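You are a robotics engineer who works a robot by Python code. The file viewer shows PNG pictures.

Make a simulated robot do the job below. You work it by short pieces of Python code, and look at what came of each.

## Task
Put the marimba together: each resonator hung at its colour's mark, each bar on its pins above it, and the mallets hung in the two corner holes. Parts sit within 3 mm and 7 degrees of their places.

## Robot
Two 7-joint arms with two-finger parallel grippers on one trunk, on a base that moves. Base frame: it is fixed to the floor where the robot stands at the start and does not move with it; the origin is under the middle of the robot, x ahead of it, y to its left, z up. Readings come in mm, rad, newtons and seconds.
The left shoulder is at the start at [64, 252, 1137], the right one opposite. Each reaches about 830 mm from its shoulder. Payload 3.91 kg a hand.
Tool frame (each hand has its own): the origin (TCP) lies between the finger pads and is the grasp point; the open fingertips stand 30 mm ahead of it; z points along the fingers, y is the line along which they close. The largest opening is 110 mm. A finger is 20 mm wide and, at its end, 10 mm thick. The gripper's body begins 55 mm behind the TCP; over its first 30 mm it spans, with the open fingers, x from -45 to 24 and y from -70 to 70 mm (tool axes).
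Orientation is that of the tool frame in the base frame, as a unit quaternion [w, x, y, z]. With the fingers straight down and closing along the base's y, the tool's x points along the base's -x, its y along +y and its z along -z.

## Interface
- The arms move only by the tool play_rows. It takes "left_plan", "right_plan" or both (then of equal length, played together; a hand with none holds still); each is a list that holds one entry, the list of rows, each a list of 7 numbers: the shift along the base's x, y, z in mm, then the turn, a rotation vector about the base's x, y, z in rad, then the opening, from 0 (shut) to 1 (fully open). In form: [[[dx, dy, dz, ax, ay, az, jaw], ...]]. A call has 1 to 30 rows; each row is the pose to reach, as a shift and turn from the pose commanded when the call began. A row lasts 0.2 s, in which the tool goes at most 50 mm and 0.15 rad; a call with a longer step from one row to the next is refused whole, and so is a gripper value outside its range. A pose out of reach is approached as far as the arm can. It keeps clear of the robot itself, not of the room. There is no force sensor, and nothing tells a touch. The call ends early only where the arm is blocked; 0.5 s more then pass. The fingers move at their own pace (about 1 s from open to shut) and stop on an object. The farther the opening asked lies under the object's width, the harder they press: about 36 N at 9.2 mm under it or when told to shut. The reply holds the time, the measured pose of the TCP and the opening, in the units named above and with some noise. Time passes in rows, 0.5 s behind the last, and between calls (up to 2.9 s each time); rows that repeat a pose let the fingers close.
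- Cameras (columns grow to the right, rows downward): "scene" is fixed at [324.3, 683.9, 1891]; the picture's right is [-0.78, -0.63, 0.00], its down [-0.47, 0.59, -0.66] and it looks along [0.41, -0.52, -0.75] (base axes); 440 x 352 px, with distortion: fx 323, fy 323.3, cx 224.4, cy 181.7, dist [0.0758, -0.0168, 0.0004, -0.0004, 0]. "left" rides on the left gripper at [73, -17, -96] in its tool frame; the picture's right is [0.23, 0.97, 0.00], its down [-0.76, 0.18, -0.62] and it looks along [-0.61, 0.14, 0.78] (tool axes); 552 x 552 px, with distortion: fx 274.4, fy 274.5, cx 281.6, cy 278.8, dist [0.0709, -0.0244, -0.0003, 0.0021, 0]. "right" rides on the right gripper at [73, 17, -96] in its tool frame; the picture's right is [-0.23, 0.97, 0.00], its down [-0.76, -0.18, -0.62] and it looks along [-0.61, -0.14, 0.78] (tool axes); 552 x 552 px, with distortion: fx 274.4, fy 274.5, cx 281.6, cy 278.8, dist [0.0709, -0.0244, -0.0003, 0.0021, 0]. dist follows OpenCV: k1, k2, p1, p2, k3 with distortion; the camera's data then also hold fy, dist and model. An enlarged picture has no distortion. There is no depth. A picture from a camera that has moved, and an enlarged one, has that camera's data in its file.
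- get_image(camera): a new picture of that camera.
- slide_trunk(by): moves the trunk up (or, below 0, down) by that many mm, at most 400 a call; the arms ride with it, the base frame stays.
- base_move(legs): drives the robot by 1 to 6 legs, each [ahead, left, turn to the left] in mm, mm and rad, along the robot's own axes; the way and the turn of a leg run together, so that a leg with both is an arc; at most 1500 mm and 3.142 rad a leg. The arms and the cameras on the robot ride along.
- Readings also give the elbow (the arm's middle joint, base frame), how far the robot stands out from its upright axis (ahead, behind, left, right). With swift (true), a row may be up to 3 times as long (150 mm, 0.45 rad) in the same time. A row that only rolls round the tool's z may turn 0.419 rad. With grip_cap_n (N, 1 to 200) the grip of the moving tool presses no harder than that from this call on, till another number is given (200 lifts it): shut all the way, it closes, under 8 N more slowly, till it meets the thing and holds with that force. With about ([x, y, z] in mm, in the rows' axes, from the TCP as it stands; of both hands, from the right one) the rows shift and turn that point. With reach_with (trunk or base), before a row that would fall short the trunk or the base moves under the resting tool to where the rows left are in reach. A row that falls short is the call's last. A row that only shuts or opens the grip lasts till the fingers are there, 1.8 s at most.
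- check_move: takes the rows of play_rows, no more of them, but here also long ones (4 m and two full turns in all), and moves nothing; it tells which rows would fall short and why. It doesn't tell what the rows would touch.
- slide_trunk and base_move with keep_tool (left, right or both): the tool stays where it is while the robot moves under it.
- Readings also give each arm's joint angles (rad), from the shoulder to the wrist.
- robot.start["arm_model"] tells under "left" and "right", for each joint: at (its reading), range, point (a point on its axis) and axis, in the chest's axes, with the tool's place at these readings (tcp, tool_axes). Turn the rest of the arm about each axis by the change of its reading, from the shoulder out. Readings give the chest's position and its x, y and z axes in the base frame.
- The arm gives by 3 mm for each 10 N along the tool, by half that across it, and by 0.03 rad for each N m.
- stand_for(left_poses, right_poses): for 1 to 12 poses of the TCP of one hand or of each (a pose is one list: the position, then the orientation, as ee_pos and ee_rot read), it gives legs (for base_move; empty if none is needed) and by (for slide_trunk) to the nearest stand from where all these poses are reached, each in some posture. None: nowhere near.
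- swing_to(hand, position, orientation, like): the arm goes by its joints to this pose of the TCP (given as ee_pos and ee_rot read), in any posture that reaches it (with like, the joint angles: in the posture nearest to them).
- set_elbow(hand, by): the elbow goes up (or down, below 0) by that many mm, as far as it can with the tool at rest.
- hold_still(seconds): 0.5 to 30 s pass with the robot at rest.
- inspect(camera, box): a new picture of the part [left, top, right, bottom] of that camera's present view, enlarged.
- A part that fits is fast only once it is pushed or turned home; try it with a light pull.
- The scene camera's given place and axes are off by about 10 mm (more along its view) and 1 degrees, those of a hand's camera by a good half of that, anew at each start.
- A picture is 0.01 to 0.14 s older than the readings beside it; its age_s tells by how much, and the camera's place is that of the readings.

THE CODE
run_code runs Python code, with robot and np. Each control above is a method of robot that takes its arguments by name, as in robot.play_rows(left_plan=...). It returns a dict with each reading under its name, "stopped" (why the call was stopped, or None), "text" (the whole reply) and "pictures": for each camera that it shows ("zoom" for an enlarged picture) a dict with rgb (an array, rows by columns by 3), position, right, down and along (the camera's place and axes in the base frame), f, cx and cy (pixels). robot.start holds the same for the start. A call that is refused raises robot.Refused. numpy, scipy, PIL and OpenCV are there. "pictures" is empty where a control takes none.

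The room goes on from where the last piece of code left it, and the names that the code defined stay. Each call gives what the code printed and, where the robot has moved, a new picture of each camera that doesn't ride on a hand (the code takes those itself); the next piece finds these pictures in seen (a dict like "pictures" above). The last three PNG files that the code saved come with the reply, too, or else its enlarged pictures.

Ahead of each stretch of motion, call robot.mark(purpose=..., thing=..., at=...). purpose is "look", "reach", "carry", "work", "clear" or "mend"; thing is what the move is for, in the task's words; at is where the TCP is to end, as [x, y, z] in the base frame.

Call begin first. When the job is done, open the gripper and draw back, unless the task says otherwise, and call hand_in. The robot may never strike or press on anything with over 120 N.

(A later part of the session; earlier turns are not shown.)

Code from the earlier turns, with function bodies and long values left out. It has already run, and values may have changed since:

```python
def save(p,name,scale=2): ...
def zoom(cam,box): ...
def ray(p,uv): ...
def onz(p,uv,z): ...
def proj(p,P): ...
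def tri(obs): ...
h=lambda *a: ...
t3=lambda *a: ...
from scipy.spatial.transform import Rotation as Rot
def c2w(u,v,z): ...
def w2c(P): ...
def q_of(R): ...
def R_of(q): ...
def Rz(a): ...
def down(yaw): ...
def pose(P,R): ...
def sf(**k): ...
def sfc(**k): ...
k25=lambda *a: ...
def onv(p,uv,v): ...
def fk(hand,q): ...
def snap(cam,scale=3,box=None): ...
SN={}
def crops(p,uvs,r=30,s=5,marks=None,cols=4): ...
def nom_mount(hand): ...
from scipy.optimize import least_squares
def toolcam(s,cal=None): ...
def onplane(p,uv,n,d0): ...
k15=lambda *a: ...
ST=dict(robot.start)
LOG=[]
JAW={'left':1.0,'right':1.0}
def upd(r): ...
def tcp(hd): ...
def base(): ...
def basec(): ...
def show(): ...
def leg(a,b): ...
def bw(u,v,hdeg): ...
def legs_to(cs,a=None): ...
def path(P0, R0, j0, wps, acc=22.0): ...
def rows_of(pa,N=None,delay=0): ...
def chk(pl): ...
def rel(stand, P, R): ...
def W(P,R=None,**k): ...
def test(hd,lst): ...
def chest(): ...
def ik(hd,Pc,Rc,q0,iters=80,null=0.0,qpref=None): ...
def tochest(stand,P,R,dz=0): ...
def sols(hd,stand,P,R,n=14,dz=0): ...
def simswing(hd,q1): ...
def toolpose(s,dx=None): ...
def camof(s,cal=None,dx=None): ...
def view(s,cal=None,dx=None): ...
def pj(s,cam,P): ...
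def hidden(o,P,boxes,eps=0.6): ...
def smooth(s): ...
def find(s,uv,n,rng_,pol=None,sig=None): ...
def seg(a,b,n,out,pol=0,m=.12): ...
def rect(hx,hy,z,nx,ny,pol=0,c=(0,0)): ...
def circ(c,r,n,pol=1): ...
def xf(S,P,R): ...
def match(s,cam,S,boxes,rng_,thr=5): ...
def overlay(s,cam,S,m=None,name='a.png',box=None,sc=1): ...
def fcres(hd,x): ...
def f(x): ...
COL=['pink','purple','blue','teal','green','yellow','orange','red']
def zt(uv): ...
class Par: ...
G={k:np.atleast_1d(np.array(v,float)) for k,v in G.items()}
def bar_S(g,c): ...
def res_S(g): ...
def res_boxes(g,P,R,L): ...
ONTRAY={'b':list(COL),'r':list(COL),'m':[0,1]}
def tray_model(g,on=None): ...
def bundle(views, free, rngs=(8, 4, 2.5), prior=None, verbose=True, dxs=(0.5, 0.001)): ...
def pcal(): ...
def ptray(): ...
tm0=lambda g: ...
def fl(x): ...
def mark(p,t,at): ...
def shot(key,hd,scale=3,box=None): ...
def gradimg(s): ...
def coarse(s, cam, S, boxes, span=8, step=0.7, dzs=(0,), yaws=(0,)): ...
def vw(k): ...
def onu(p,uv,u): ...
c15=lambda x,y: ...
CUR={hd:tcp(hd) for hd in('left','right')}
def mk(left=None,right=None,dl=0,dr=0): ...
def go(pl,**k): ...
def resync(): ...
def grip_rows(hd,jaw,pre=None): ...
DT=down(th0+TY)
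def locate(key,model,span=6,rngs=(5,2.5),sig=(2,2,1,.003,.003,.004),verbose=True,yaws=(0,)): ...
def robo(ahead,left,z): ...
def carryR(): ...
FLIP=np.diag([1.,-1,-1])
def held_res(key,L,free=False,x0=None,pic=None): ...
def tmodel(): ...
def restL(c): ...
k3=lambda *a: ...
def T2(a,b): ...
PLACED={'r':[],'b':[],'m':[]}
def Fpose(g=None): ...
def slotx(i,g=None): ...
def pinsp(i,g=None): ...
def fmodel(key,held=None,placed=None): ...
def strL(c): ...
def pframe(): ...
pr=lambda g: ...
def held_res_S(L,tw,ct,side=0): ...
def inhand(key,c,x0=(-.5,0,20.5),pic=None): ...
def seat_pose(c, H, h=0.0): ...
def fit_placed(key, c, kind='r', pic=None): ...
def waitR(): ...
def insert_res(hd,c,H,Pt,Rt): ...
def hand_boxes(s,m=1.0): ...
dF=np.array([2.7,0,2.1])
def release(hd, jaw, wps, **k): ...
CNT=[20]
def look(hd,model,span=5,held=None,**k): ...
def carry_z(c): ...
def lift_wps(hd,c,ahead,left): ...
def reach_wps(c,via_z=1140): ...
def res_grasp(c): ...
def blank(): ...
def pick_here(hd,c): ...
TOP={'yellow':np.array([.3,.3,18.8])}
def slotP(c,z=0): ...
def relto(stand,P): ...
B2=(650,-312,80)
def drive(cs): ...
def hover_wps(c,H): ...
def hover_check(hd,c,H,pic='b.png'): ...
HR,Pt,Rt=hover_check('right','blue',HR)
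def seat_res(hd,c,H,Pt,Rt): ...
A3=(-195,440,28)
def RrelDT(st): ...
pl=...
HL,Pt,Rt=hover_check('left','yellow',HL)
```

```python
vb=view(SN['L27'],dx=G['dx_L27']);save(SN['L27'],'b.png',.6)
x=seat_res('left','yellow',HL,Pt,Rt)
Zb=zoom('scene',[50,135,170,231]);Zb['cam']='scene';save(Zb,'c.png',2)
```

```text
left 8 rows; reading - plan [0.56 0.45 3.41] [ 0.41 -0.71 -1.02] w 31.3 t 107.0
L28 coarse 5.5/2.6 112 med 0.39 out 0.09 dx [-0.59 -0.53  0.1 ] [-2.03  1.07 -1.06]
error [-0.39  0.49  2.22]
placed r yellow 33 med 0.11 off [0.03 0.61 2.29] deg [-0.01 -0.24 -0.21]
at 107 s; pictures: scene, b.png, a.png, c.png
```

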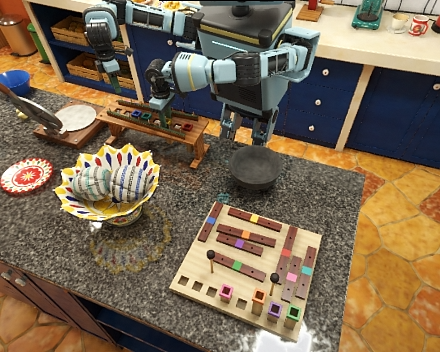

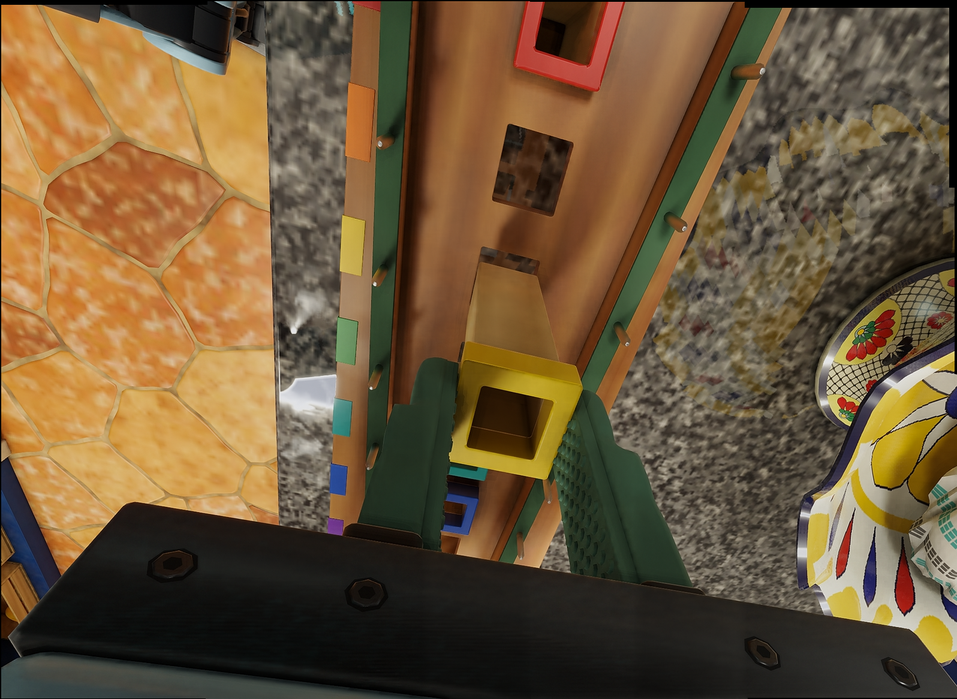

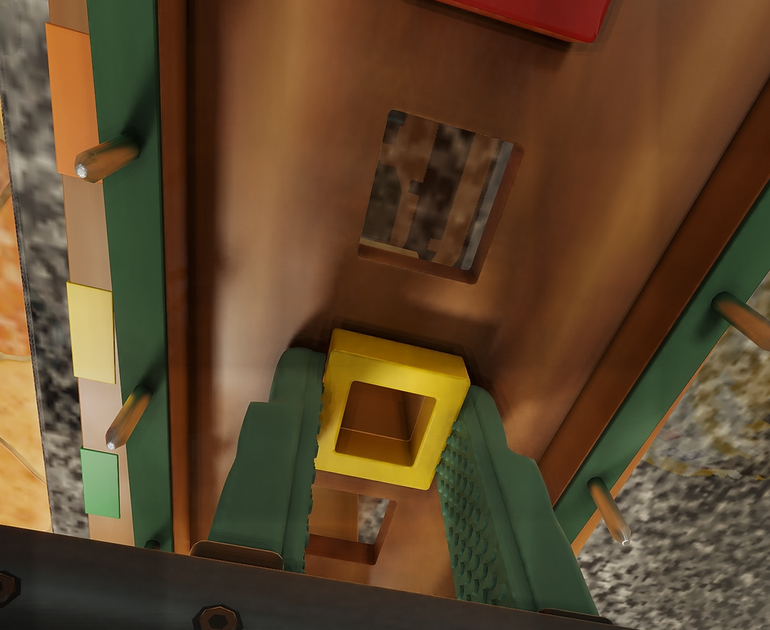

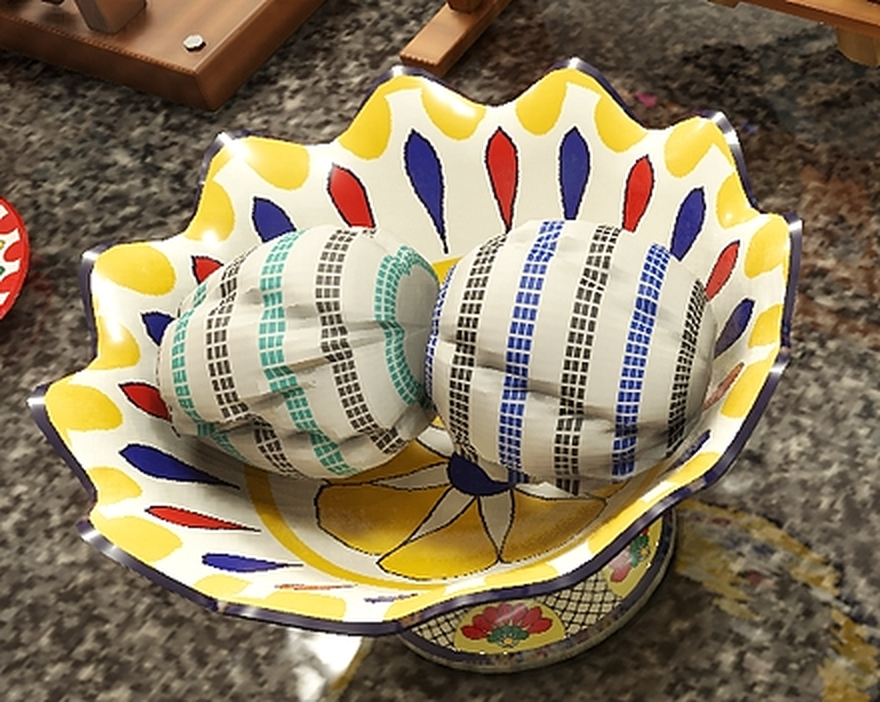

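```python
for a in[(806,500),(803,585)]:
    for b in[(795,228),(718,120),(578,64),(402,68),(225,138)]:
        X=tri([(vb,np.array(a)/.6),(view(Zb),h(*b))])
        if X[1][0]<6: print(a,b,w2c(X[0]),X[1])
go(grip_rows('left',.41,mk(left=[W(CUR['left'][0]-[0,0,1.9],v=6)])))
k,Pt,Rt=look('left','frame',span=3);fit_placed(k,'yellow');print(w2c(Pt));blank()
```

```text
(806, 500) (578, 64) [ 855.37  331.28 1095.7 ] [5.94, 5.94]
(803, 585) (402, 68) [ 922.11  372.67 1100.81] [0.95, 0.95]
left 2 rows; reading - plan [-0.85  5.07  2.39] [ 4.5  -0.92  2.98] w 44.1 t 107.7
L29 coarse 5.6/2.3 114 med 0.40 out 0.04 dx [-0.72 -1.72 -1.98] [-2.6   3.48  1.19]
placed r yellow 39 med 0.14 off [-0.03  0.62  0.51] deg [-0.04 -0.01 -0.1 ]
[ 800.03  152.86 1094.72]
at 108 s; pictures: scene
```

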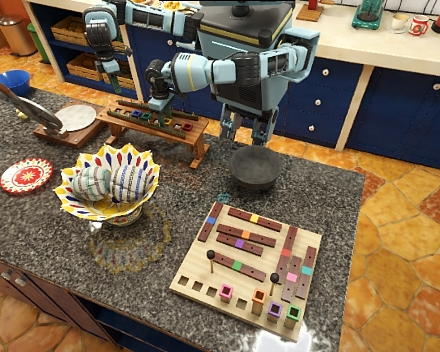

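```python
for l_ in LOG[-4:]: print(l_['t'],w2c(l_['left_ee_pos']),l_['left_joint angles'],w2c(l_['left_elbow']),l_['chest position'],l_['robot x, y, heading'])
print(LOG[-1]['text'])
def frame_shift():
    s=snap('scene',6,[88,88,216,172]);SN['Sx']=s;F=G['F'].copy();G['F'][:3]+=dF
    S,B=fmodel('Sx')(G);G['F']=F;cam=camof(s);i,q,n=match(s,cam,S,B,4)
    E=lambda x:((pj(s,cam,(S[i,:3]-F[:3])@Rz(x[2]).T+F[:3]+[x[0],x[1],0])-q)*n).sum(1)
    x=least_squares(E,np.zeros(3),loss='cauchy',f_scale=.5).x;print('frame moved by',x[:2],np.degrees(x[2]).round(3),len(i),np.median(np.abs(E(x))).round(2));return s
s=frame_shift();save(s,'a.png',1.5)
k,Pt,Rt=look('left','frame',span=3);print(w2c(Pt))
```

```text
101.5 [ 587.4   165.05 1272.1 ] [2.395, 0.473, -1.665, 1.546, 2.073, -1.738, -0.304] [ 309.17   46.01 1395.  ] [1136.9, -443.6, 1234.6] [1143.3, -454.7, 1.71]
105.0 [ 801.39  146.93 1204.3 ] [2.246, -0.133, -1.707, 1.047, 2.039, -1.62, -0.243] [ 511.11   48.24 1363.8 ] [1137.6, -446.1, 1238.0] [1143.3, -454.7, 1.71]
107.0 [ 800.86  148.25 1095.8 ] [2.084, -0.105, -1.803, 1.183, 1.922, -1.436, -0.173] [ 501.48   68.66 1312.9 ] [1138.1, -446.8, 1237.9] [1143.3, -454.7, 1.71]
107.7 [ 800.67  153.65 1095.1 ] [2.082, -0.106, -1.803, 1.169, 1.918, -1.44, -0.18] [ 505.05   67.01 1313.4 ] [1137.5, -445.7, 1237.9] [1143.2, -454.6, 1.71]
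t: 107.7
left_ee_pos: [1162.4, 30.9, 1095.1]
left_ee_rot: [0.002, -0.153, 0.988, 0.002]
left_width: 44.1
left_joint angles: [2.082, -0.106, -1.803, 1.169, 1.918, -1.44, -0.18]
left_elbow: [906.3, -140.3, 1313.4]
right_ee_pos: [1394.1, 64.8, 1173.9]
right_ee_rot: [0.001, -0.571, 0.821, -0.001]
right_width: 42.1
right_joint angles: [2.264, 0.935, -1.808, 1.667, 1.843, -1.677, 1.21]
right_elbow: [1605.4, -157.5, 1321.7]
left joints allow a turn about the tool's z of: [2.793, -3.142]
trunk travel left (down, up): [-485.0, 29.0]
robot x, y, heading: [1143.2, -454.6, 1.71]
stands out: [535.0, 280.0, 313.0, 576.0]
chest position: [1137.5, -445.7, 1237.9]
chest axes: [[-0.1357, 0.9612, -0.2401], [-0.9902, -0.1398, -0.0003], [-0.0338, 0.2377, 0.9707]]
frame moved by [-0.11  0.13] -0.022 407 0.19
L30 coarse 5.6/2.3 113 med 0.40 out 0.03 dx [-0.72 -1.72 -1.98] [-2.63  3.37  1.09]
[ 800.02  152.87 1094.72]
at 108 s; pictures: a.png
```

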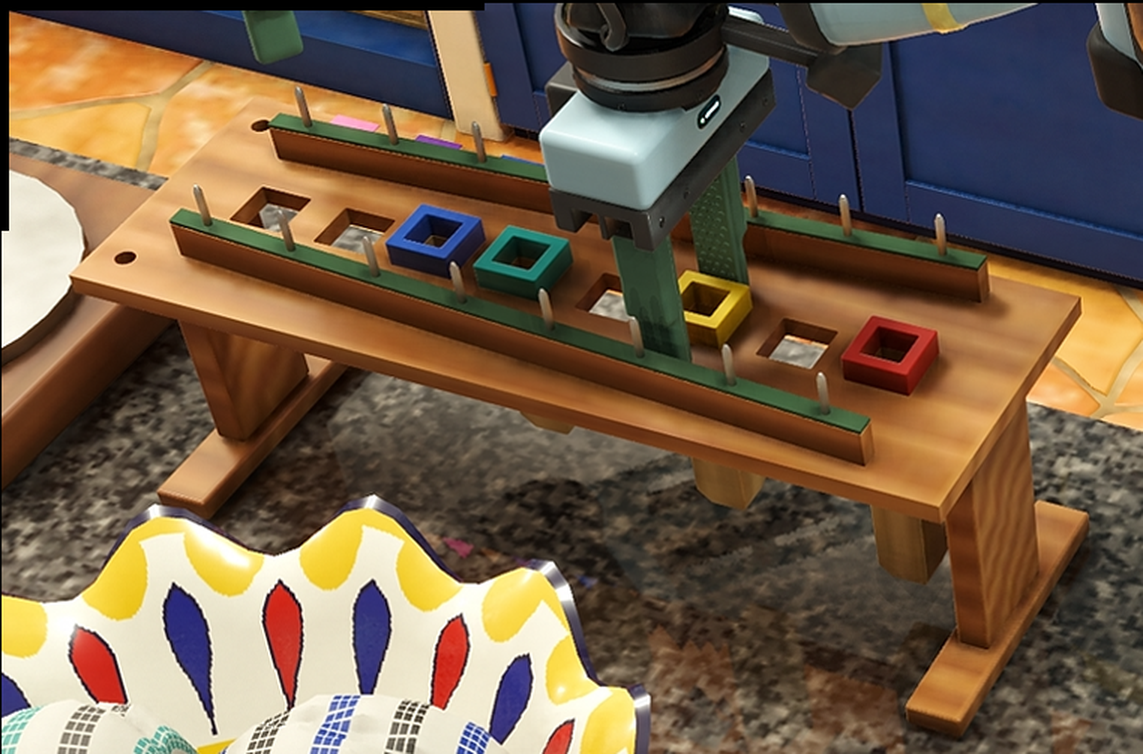

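```python
Pn,Rn=rel(A3,np.r_[res_grasp('pink')[:2],1165],DT)
mark('clear','yellow resonator',robo(450,290,1170))
pl=mk(left=[W(CUR['left'][0]+[0,0,72],v=30,r=25),W(robo(450,290,1170),RrelDT(A3))],right=[W(Pn,Rn,jaw=.41,v=36)],dr=5);chk(pl);go(pl)
mark('reach','pink resonator',res_grasp('pink'))
drive([(160,-325,80),(-205,0,28),A3])
k,Pt,Rt=look('right','tray');print(w2c(Pt));save(SN[k],'a.png',.6)
Pg=res_grasp('pink');chk(mk(right=[W(Pg+[0,0,50],DT),W(Pg)]))
```

```text
[15, 15] every row is in reach
left 15 rows; reading - plan [ 1.63 -4.91 -3.8 ] [ 3.43 -4.92 -3.47] w 45.1 t 111.3
right 15 rows; reading - plan [ 1.19 -0.73 -0.8 ] [-1.64 -1.14  2.1 ] w 44.5 t 111.3
base [-220.33  445.02   29.27] t 124.5
R31 coarse 7.7/3.0 370 med 0.20 out 0.03 dx [-0.05 -0.09 -0.51] [-3.28  2.89  2.47]
[ 311.6   685.13 1164.5 ]
[5] every row is in reach
at 124 s; pictures: scene, a.png
```

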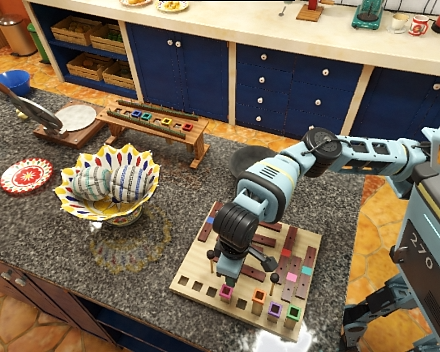

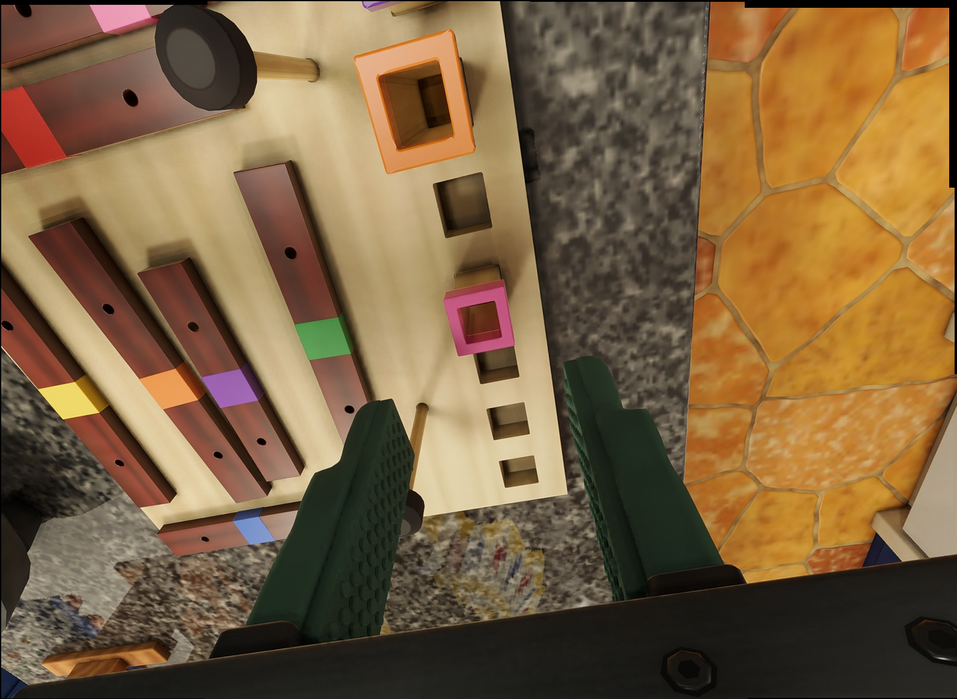

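```python
pick_here('right','pink')
B3=(730,-312,80);q=relto(B3,slotP('pink'));print(q)
mark('carry','pink resonator',robo(q[0],q[1]-25,carry_z('pink')))
pl=mk(right=lift_wps('right','pink',q[0],q[1]-25),left=reach_wps('orange',1150),dl=6);chk(pl)
```

```text
right 8 rows; reading - plan [ 0.73 -1.11 -0.87] [ 7.12 -7.02  2.11] w 31.1 t 127.3
R32 coarse 7.1/2.2 135 med 0.33 out 0.08 dx [-0.78  0.67  0.96] [-1.38  5.33  0.38]
collar top in tool [ 0.27  1.52 20.25]
[ 505.84 -215.81 1061.48]
[18, 18] every row is in reach
at 127 s; pictures: scene, 590_zoom.png, 591_zoom.png, 592_zoom.png
```

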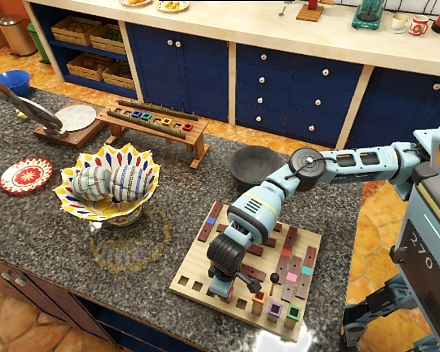

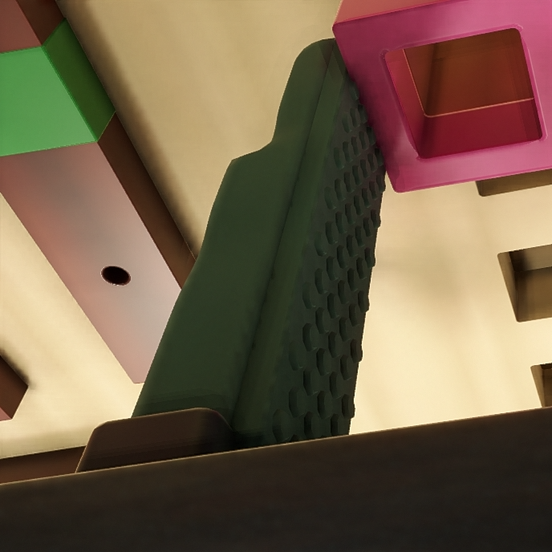

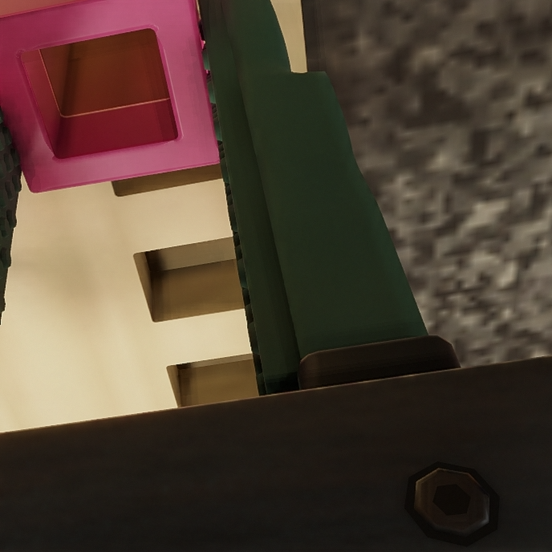

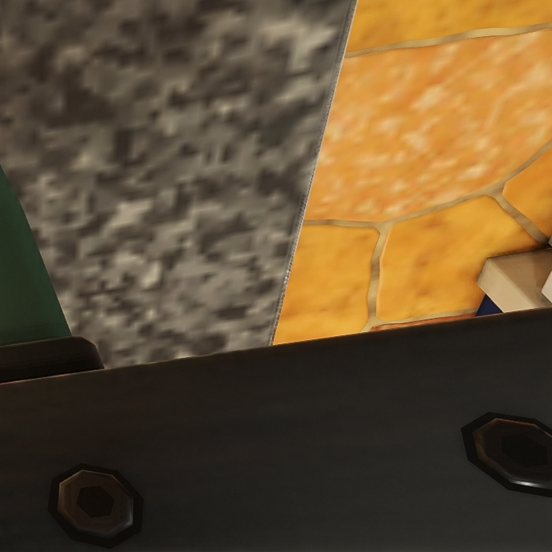

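```python
pl=mk(right=lift_wps('right','pink',q[0],q[1]-25),left=reach_wps('orange',1150),dl=8);chk(pl);go(pl)
k,Pt,Rt=look('left','tray');t=Rt.T@(G['r_orange'][:3]-Pt);print('collar top in tool',t);save(SN[k],'a.png',.6)
```

```text
[20, 20] every row is in reach
left 20 rows; reading - plan [1.91 0.11 0.  ] [ 2.28 -1.68 -1.85] w 45.1 t 131.6
right 20 rows; reading - plan [0.12 2.05 1.6 ] [ 0.   -0.   -3.38] w 31.1 t 131.6
L33 coarse 7.7/2.0 213 med 0.29 out 0.08 dx [0.37 0.59 0.26] [-0.36  0.19  1.86]
collar top in tool [ 1.16  0.37 21.21]
at 132 s; pictures: scene, a.png
```

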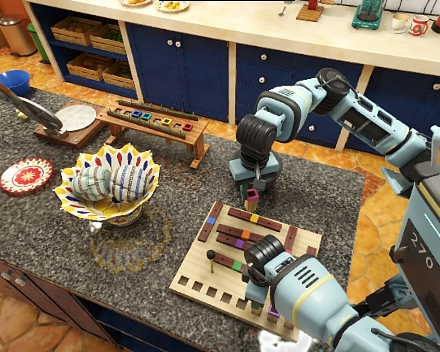

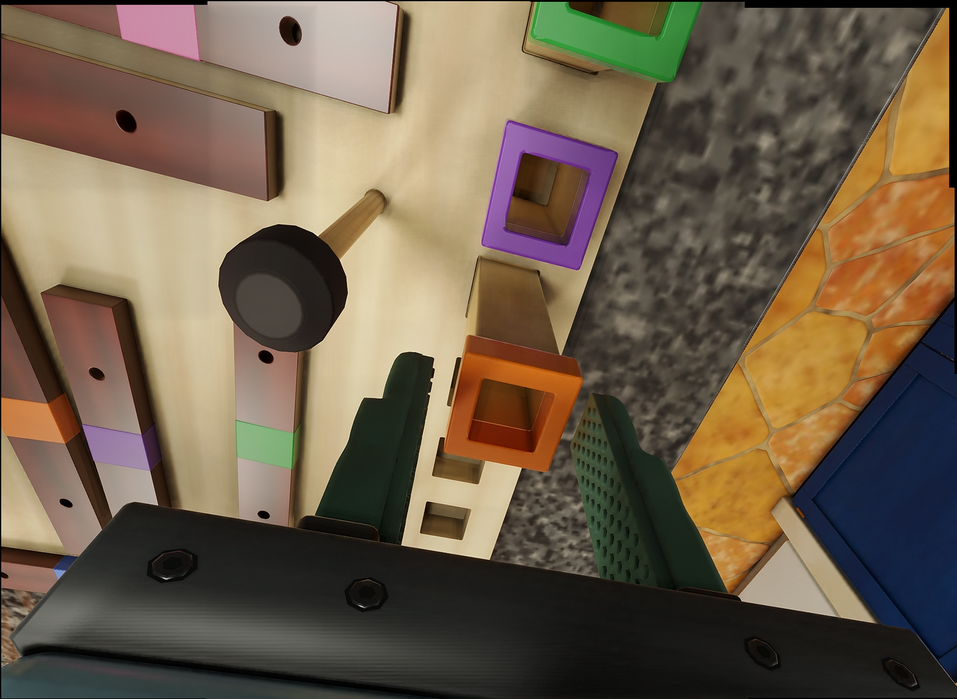

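```python
TOP['orange']=t
go(grip_rows('left',0.),grip_cap_n=15)
assert 29<ST['left_width']<33
ONTRAY['r'].remove('orange');q=relto(B3,slotP('orange'))
mark('carry','orange resonator',robo(q[0],q[1]+15,carry_z('orange')))
pl=mk(left=lift_wps('left','orange',q[0],q[1]+15));chk(pl);go(pl)
def inh(hd,c,pic=None):
    CNT[0]+=1;k=hd[0].upper()+str(CNT[0]);shot(k,hd);return inhand(k,c,TOP[c]*[1,0,1],pic)
HR=inh('right','pink','a.png');HL=inh('left','orange','b.png')
```

```text
left 1 rows; reading - plan [-1.99  0.37 -0.31] [ 0.07 -1.06 -1.47] w 31.3 t 132.8
[14] every row is in reach
left 14 rows; reading - plan [-1.67 -0.04 -0.5 ] [-2.49 -1.34  3.52] w 31.0 t 136.1
R34 82 med 0.28 out 0.09 top [ 1.04 -0.69 19.17] rot [-27.57   8.99   1.23] L,tw,ct [61.   25.4  11.05] bottom [ 1.59  1.   80.15]
L35 88 med 0.34 out 0.02 top [ 0.56  0.27 20.88] rot [-2.88  4.16  3.58] L,tw,ct [115.    25.4   11.05] bottom [  1.04   0.6  135.88]
at 136 s; pictures: scene, a.png, b.png
```

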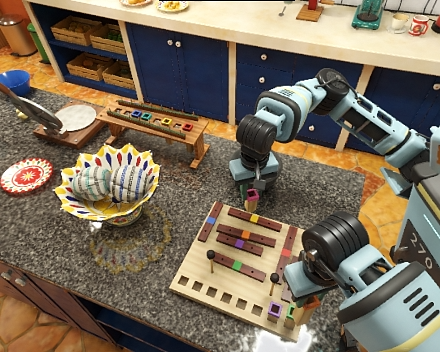

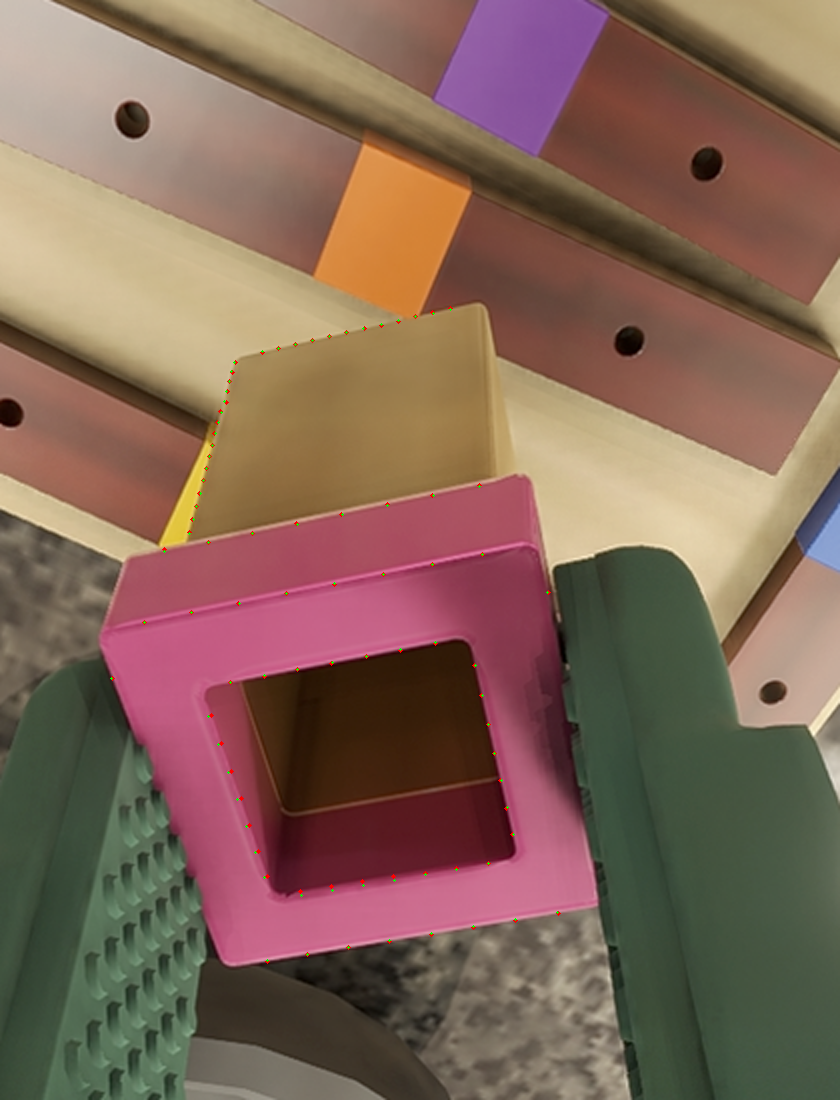

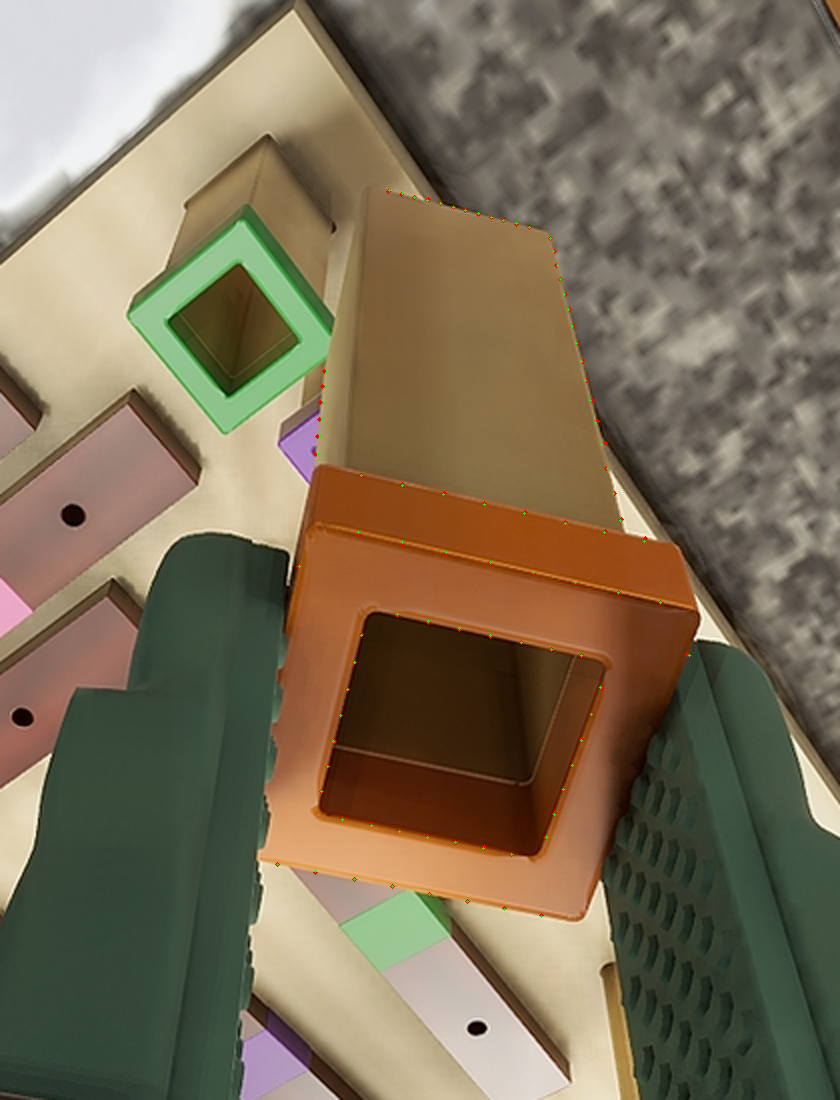

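```python
def seat_pose(c,H,h=0.):
    Pf,Rf=Fpose();top=Pf+Rf@[slotx(COL.index(c)),0,11.7+h];Rp=Rf@Rz(np.pi)
    rv=Rot.from_matrix(H[1]@FLIP.T).as_rotvec()*[.85,.8,.5]
    Rt=Rp@(Rot.from_rotvec(rv).as_matrix()@FLIP).T;mid=H[0]-H[1][:,2]*H[2]*.6
    return top-[0,0,H[2]*.6]-Rt@mid,Rt
mark('carry','orange and pink resonators',seat_pose('pink',HR)[0])
drive([(-205,0,29),(160,-325,80),B3])
pl=mk(right=hover_wps('pink',HR),left=hover_wps('orange',HL));chk(pl)
chk(mk(right=hover_wps('pink',HR)+[W(seat_pose('pink',HR)[0])],left=hover_wps('orange',HL)+[W(seat_pose('orange',HL)[0])]))
go(pl)
HR,PtR,RtR=hover_check('right','pink',HR,'a.png');HL,PtL,RtL=hover_check('left','orange',HL,'b.png')
print(ST['left_joint angles'],ST['right_joint angles'])
```

```text
base [ 704.42 -331.28   78.43] t 149.6
[5, 5] every row is in reach
[9, 9] every row is in reach
left 5 rows; reading - plan [1.05 1.69 0.03] [-0.04 -0.35 -0.5 ] w 31.0 t 151.0
right 5 rows; reading - plan [ 0.73  0.52 -0.44] [-0.02  0.64 -3.29] w 31.1 t 151.0
R36 coarse 7.9/2.3 126 med 0.27 out 0.05 dx [-1.32 -0.53  0.42] [-2.4   2.49  0.51]
R36 84 med 0.19 out 0.10 top [ 1.62 -0.59 18.53] rot [-27.88   2.74   1.02] L,tw,ct [61.   25.4  11.05] bottom [ 1.79  1.11 79.51]
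error [-0.24  1.34 -0.59] [ 1.65 -1.32 -1.73]
L37 coarse 7.7/3.0 154 med 0.22 out 0.05 dx [-0.5  -0.29 -0.33] [1.79 2.11 0.01]
L37 88 med 0.24 out 0.09 top [ 0.56  0.25 20.88] rot [-2.81  4.13  3.31] L,tw,ct [115.    25.4   11.05] bottom [  1.03   0.58 135.88]
error [ 1.47  0.66 -0.1 ] [ 0.76  4.74 -1.73]
[2.253, 0.265, -1.686, 1.393, 1.99, -1.649, -0.25] [2.21, 0.585, -1.854, 1.391, 1.908, -1.597, 2.135]
at 151 s; pictures: scene, a.png, b.png
```

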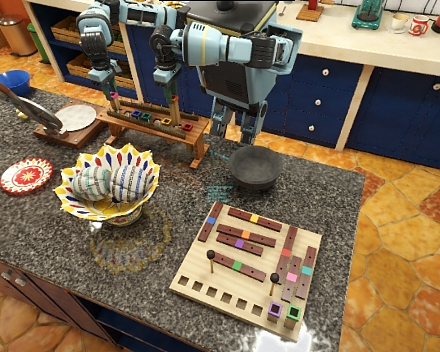

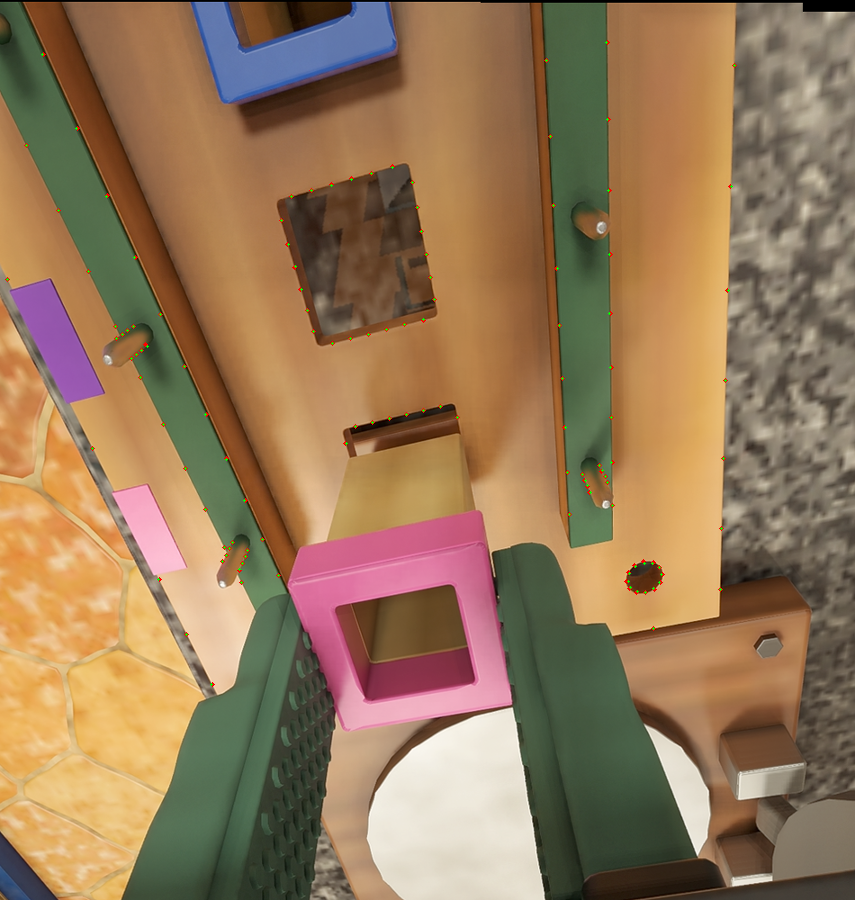

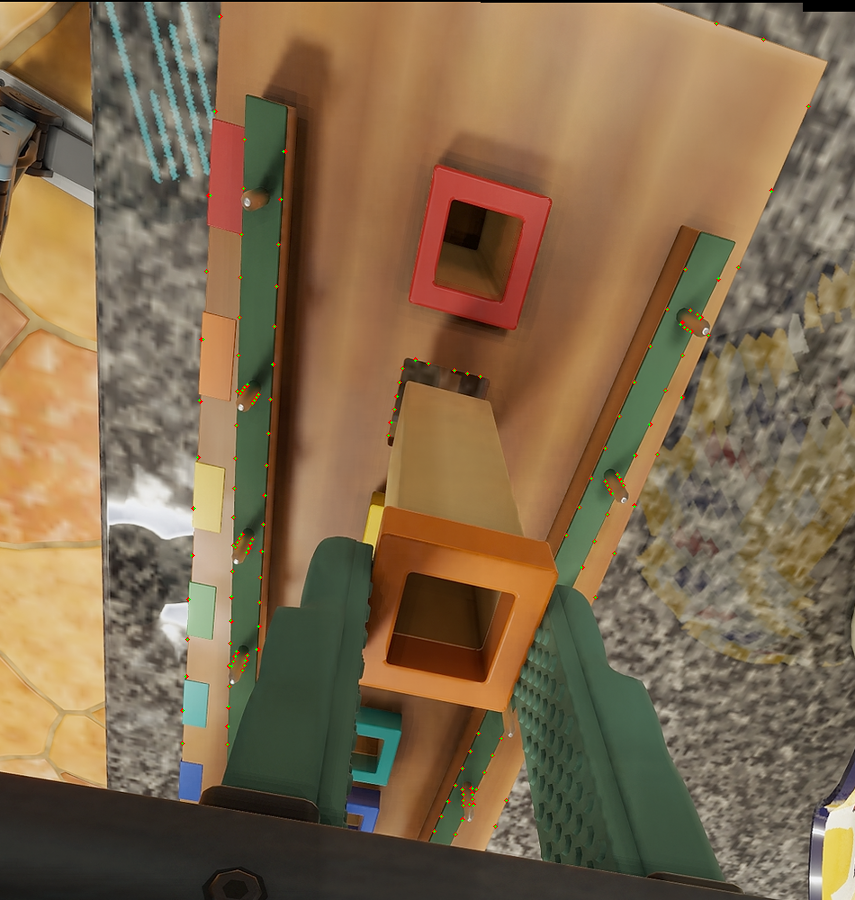

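```python
def seat_wps(c,H,Rt,extra=0):
    P1,R1=seat_pose(c,H,restL(c)-11.7+3);P3,_=seat_pose(c,H,max(.2,19.2-H[0][2])+extra)
    R1=Rot.from_rotvec(Rot.from_matrix(R1@Rt.T).as_rotvec()*.4).as_matrix()@Rt
    return [W(P1,R1,v=6,r=1),W(P1-[0,0,16],v=10,r=1),W(P3+[0,0,10],v=26,r=1),W(P3,v=8)]
def seat_check(hd,c,H,pic):
    if c not in PLACED['r']: PLACED['r'].append(c)
    P3=CUR[hd][0];k,Pt,Rt=look(hd,'frame',span=3,held=res_boxes(G,H[0],H[1],restL(c)));print('error',Pt-P3)
    x=fit_placed(k,c);save(SN[k]['rgb'][100:1000,300:1400],pic,.7);return x
go(mk(right=seat_wps('pink',HR,RtR,.5),left=seat_wps('orange',HL,RtL)))
xr=seat_check('right','pink',HR,'a.png');xl=seat_check('left','orange',HL,'b.png')
```

```text
left 8 rows; reading - plan [-0.14 -0.02  0.33] [ 1.74 -4.91 -1.3 ] w 31.2 t 152.9
right 8 rows; reading - plan [0.4  0.04 3.33] [ 6.34 -0.32  1.87] w 31.1 t 152.9
R38 coarse 6.5/2.3 113 med 0.38 out 0.09 dx [-1.13  0.38 -1.6 ] [-2.18  1.06 -2.23]
error [0.08 0.65 1.67]
placed r pink 34 med 0.18 off [0.98 0.4  1.75] deg [0.18 0.25 0.01]
L39 coarse 7.1/2.6 71 med 0.44 out 0.01 dx [-0.3  -0.99 -0.07] [ 0.05  0.29 -1.16]
error [-0.69 -0.99  0.49]
placed r orange 33 med 0.09 off [-0.76 -0.7   0.66] deg [-0.02  0.04 -0.03]
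at 153 s; pictures: scene, a.png, b.png
```

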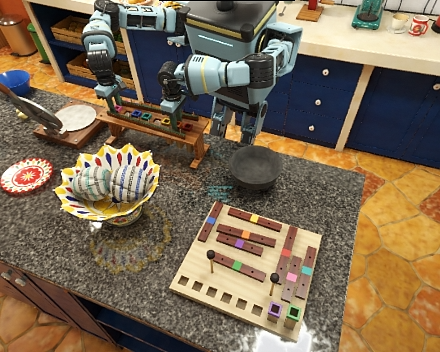

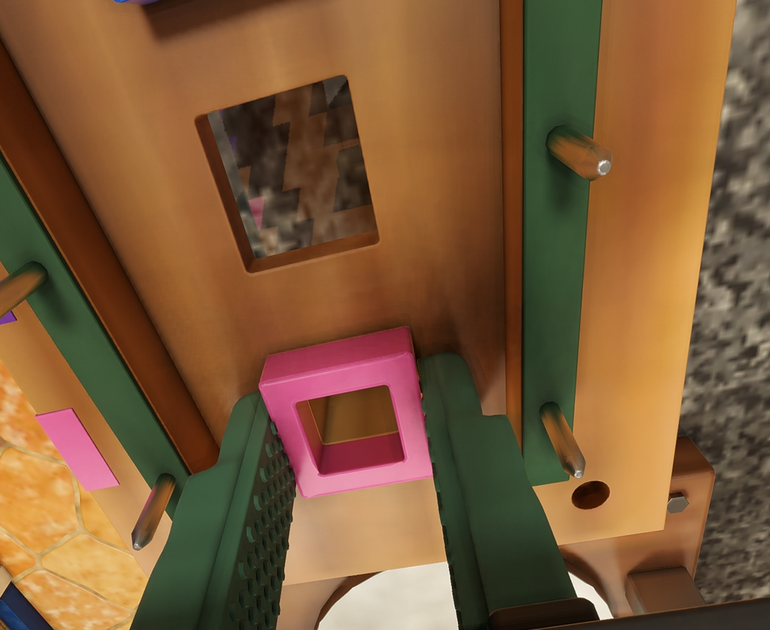

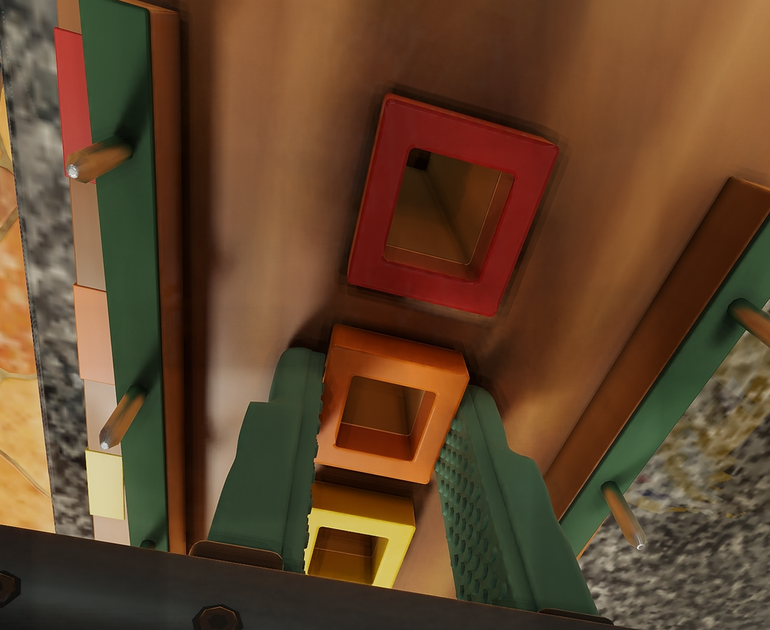

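```python
A4=(-215,330,42)
def release2(jl,jr,wl,wr,**k):
    JAW['left'],JAW['right']=jl,jr;pl=mk(left=wl,right=wr,**k)
    pl['left_plan'][0].insert(0,[0.]*6+[jl]);pl['right_plan'][0].insert(0,[0.]*6+[jr]);return pl
Pn,Rn=rel(A4,np.r_[res_grasp('purple')[:2],1165],DT);print(relto(A4,res_grasp('purple')),relto(A4,res_grasp('green')))
mark('clear','orange and pink resonators',Pn)
pl=release2(.41,.355,[W(CUR['left'][0]+[0,0,72],v=30,r=25),W(robo(450,290,1170),RrelDT(A4))],[W(CUR['right'][0]+[0,0,72],v=24,r=20),W(Pn,Rn,jaw=.41,v=34)]);chk(pl);go(pl)
mark('reach','purple resonator',res_grasp('purple'))
drive([(160,-325,78),(-215,0,42),A4])
k,Pt,Rt=look('right','tray');print(w2c(Pt));save(SN[k],'b.png',.6)
Pg=res_grasp('purple');chk(mk(right=[W(Pg+[0,0,50],DT),W(Pg)]))
s=frame_shift();save(s,'a.png',1.5)
```

```text
[ 538.54  -18.61 1024.49] [ 503.86   13.09 1051.33]
[11, 11] every row is in reach
left 11 rows; reading - plan [-0.2   0.74 -1.2 ] [-2.67 -3.59  5.09] w 45.3 t 156.0
right 11 rows; reading - plan [ 1.43 -1.02  0.9 ] [ 0.02 -4.47 -1.17] w 44.5 t 156.0
base [-204.46  306.61   43.02] t 168.2
R40 coarse 7.6/2.9 415 med 0.30 out 0.03 dx [ 0.2  -0.71  1.05] [-3.69  2.15  0.88]
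[ 203.84  664.62 1164.62]
[5] every row is in reach
frame moved by [-0.16  0.57] 0.107 398 0.16
at 168 s; pictures: scene, b.png, a.png
```

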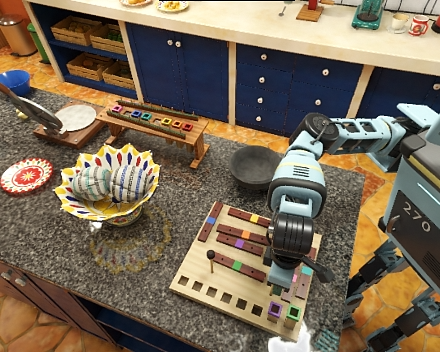

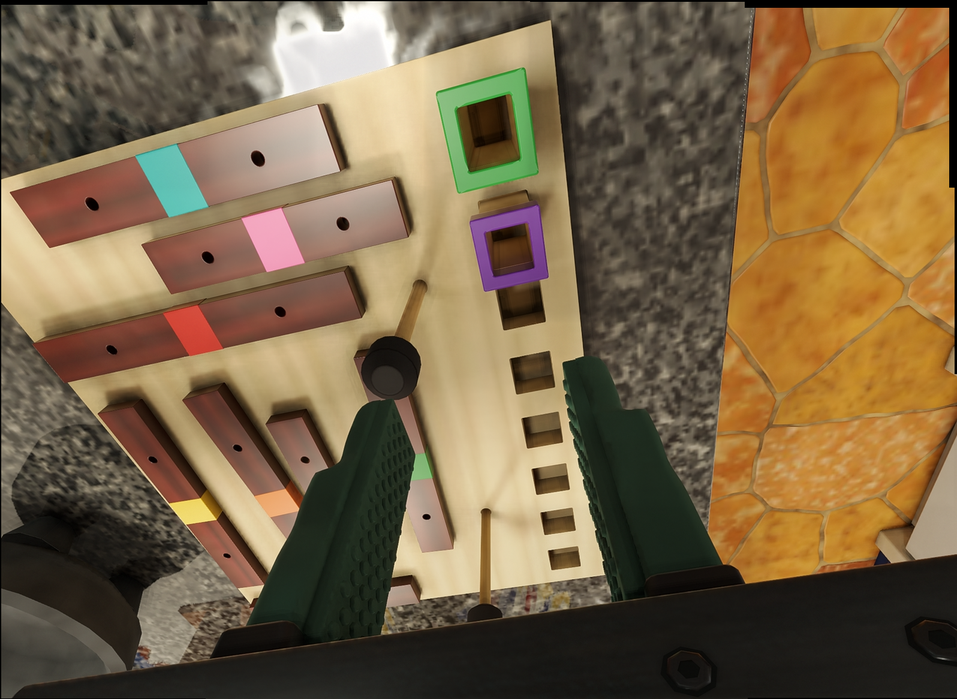

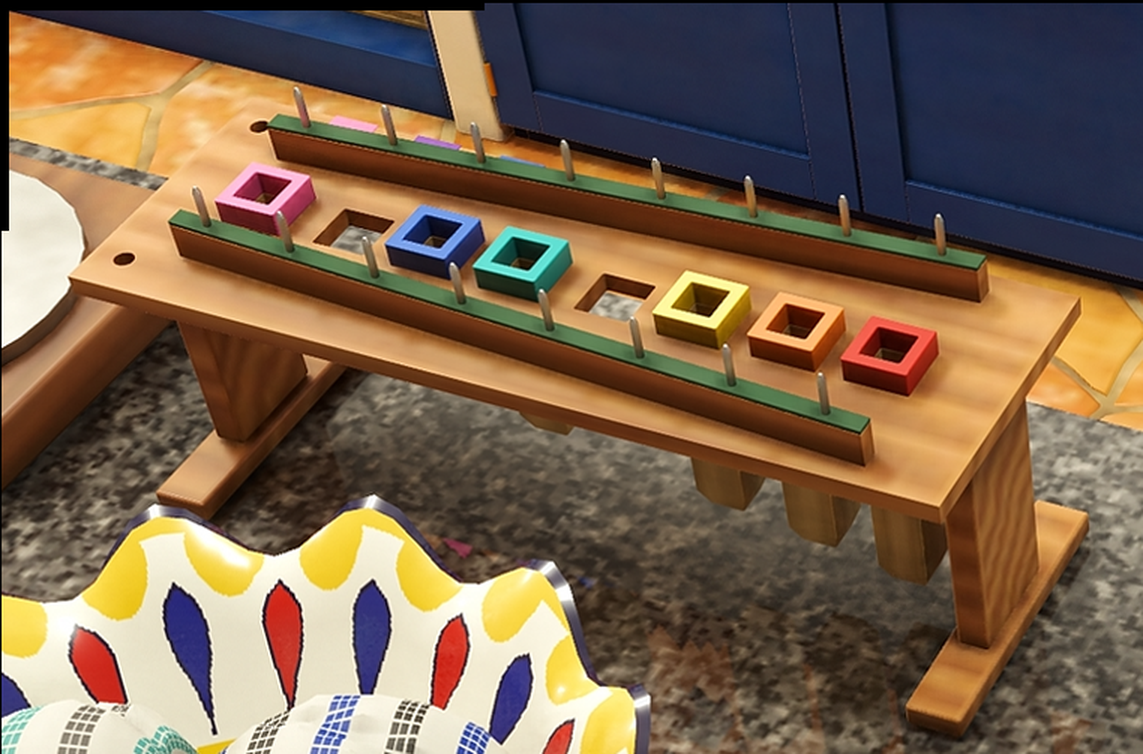

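```python
F_ORIG=G['F'].copy()
def frame_shift(update=False):
    s=snap('scene',6,[88,88,216,172]);SN['Sx']=s;F=G['F'].copy();G['F']=F_ORIG+np.r_[dF,0]
    S,B=fmodel('Sx')(G);G['F']=F;cam=camof(s);i,q,n=match(s,cam,S,B,4);c0=F_ORIG[:3]
    E=lambda x:((pj(s,cam,(S[i,:3]-c0)@Rz(x[2]).T+c0+[x[0],x[1],0])-q)*n).sum(1)
    x=least_squares(E,np.zeros(3),loss='cauchy',f_scale=.5).x;print('frame moved by',x[:2],np.degrees(x[2]).round(3),len(i),np.median(np.abs(E(x))).round(2))
    if update: G['F']=F_ORIG+[x[0],x[1],0,x[2]]
    return s
frame_shift(True)
def pick_here(hd,c):
    Pg=res_grasp(c);mark('reach',c+' resonator',Pg)
    go(grip_rows(hd,0.,mk(**{hd:[W(Pg+[0,0,90],DT,r=15,v=36),W(Pg+[0,0,20],v=32,r=2),W(Pg,v=14)]})),grip_cap_n=15)
    k,Pt,Rt=look(hd,'tray');t=Rt.T@(G['r_'+c][:3]-Pt);print('collar top in tool',t)
    assert 29<ST[hd+'_width']<33
    ONTRAY['r'].remove(c);TOP[c]=t
pick_here('right','purple')
mark('carry','purple resonator',robo(490,-280,carry_z('purple')))
pl=mk(right=lift_wps('right','purple',490,-280),left=reach_wps('green',1150),dl=8);chk(pl);blank()
```

```text
frame moved by [-0.16  0.57] 0.107 398 0.17
right 7 rows; reading - plan [-1.97 -0.97  2.61] [ 4.85 -5.34  0.13] w 31.1 t 170.8
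R41 coarse 7.4/2.1 223 med 0.33 out 0.04 dx [-0.6  -0.4   0.39] [-3.23  2.87  1.14]
collar top in tool [-1.49  0.16 22.45]
[19, 19] every row is in reach
at 171 s; pictures: scene
```

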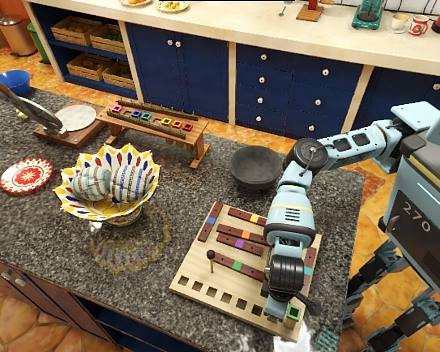

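```python
go(pl)
k,Pt,Rt=look('left','tray');t=Rt.T@(G['r_green'][:3]-Pt);print('collar top in tool',t);save(SN[k],'a.png',.6)
assert np.abs(t-[0,0,21]).max()<2.6
TOP['green']=t;mark('reach','green resonator',Pt)
go(grip_rows('left',0.),grip_cap_n=15)
assert 29<ST['left_width']<33
ONTRAY['r'].remove('green');B4=(800,-312,80);q=relto(B4,slotP('green'));print(q)
mark('carry','green resonator',robo(q[0],q[1],carry_z('green')))
pl=mk(left=lift_wps('left','green',q[0],q[1]));chk(pl);go(pl)
HR=inh('right','purple','b.png');HL=inh('left','green','c.png')
```

```text
left 19 rows; reading - plan [-0.84 -2.33  1.27] [ 2.27 -1.68  2.11] w 45.3 t 175.0
right 19 rows; reading - plan [ 0.75 -1.05  1.2 ] [-0.    0.   -0.55] w 31.1 t 175.0
L42 coarse 7.7/2.2 166 med 0.25 out 0.01 dx [ 0.11 -0.23 -0.75] [-0.48  0.11  1.12]
collar top in tool [-0.97  2.63 21.89]
Traceback (most recent call last):
  File "code67", line 4, in <module>
    assert np.abs(t-[0,0,21]).max()<2.6
           ^^^^^^^^^^^^^^^^^^^^^^^^^^^^
AssertionError
at 175 s; pictures: scene, a.png
```

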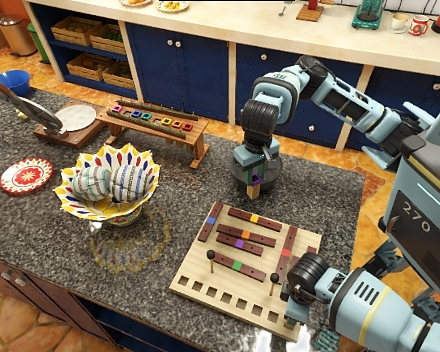

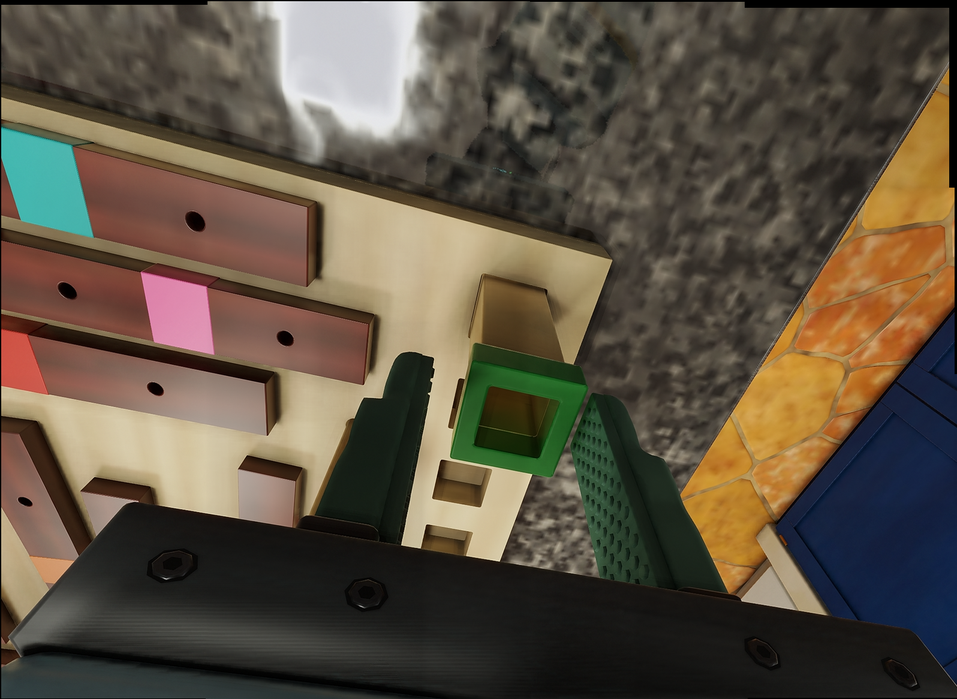

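```python
Pg=res_grasp('green');mark('reach','green resonator',Pg)
go(grip_rows('left',0.,mk(left=[W(Pg,v=8)])),grip_cap_n=15)
assert 29<ST['left_width']<33
TOP['green']=np.array([0,0,21.3])
ONTRAY['r'].remove('green');B4=(800,-312,80);q=relto(B4,slotP('green'));print(q)
mark('carry','green resonator',robo(q[0],q[1],carry_z('green')))
pl=mk(left=lift_wps('left','green',q[0],q[1]));chk(pl);go(pl)
HR=inh('right','purple','b.png');HL=inh('left','green','c.png')
```

```text
left 2 rows; reading - plan [-1.34  1.07 -1.03] [ 0.5  -2.13  0.08] w 31.2 t 176.4
[ 461.89   34.63 1061.48]
[12] every row is in reach
left 12 rows; reading - plan [-0.89  2.52 -1.8 ] [ 0.    0.   -2.52] w 31.2 t 179.3
R43 83 med 0.25 out 0.11 top [-1.32 -0.6  22.1 ] rot [-4.23  7.44 -0.61] L,tw,ct [70.   25.4  11.05] bottom [-0.8 -0.3 92.1]
L44 88 med 0.14 out 0.06 top [ 0.06  0.33 20.16] rot [6.88 4.04 3.87] L,tw,ct [97.   25.4  11.05] bottom [  0.46  -0.34 117.16]
at 179 s; pictures: scene, b.png, c.png
```

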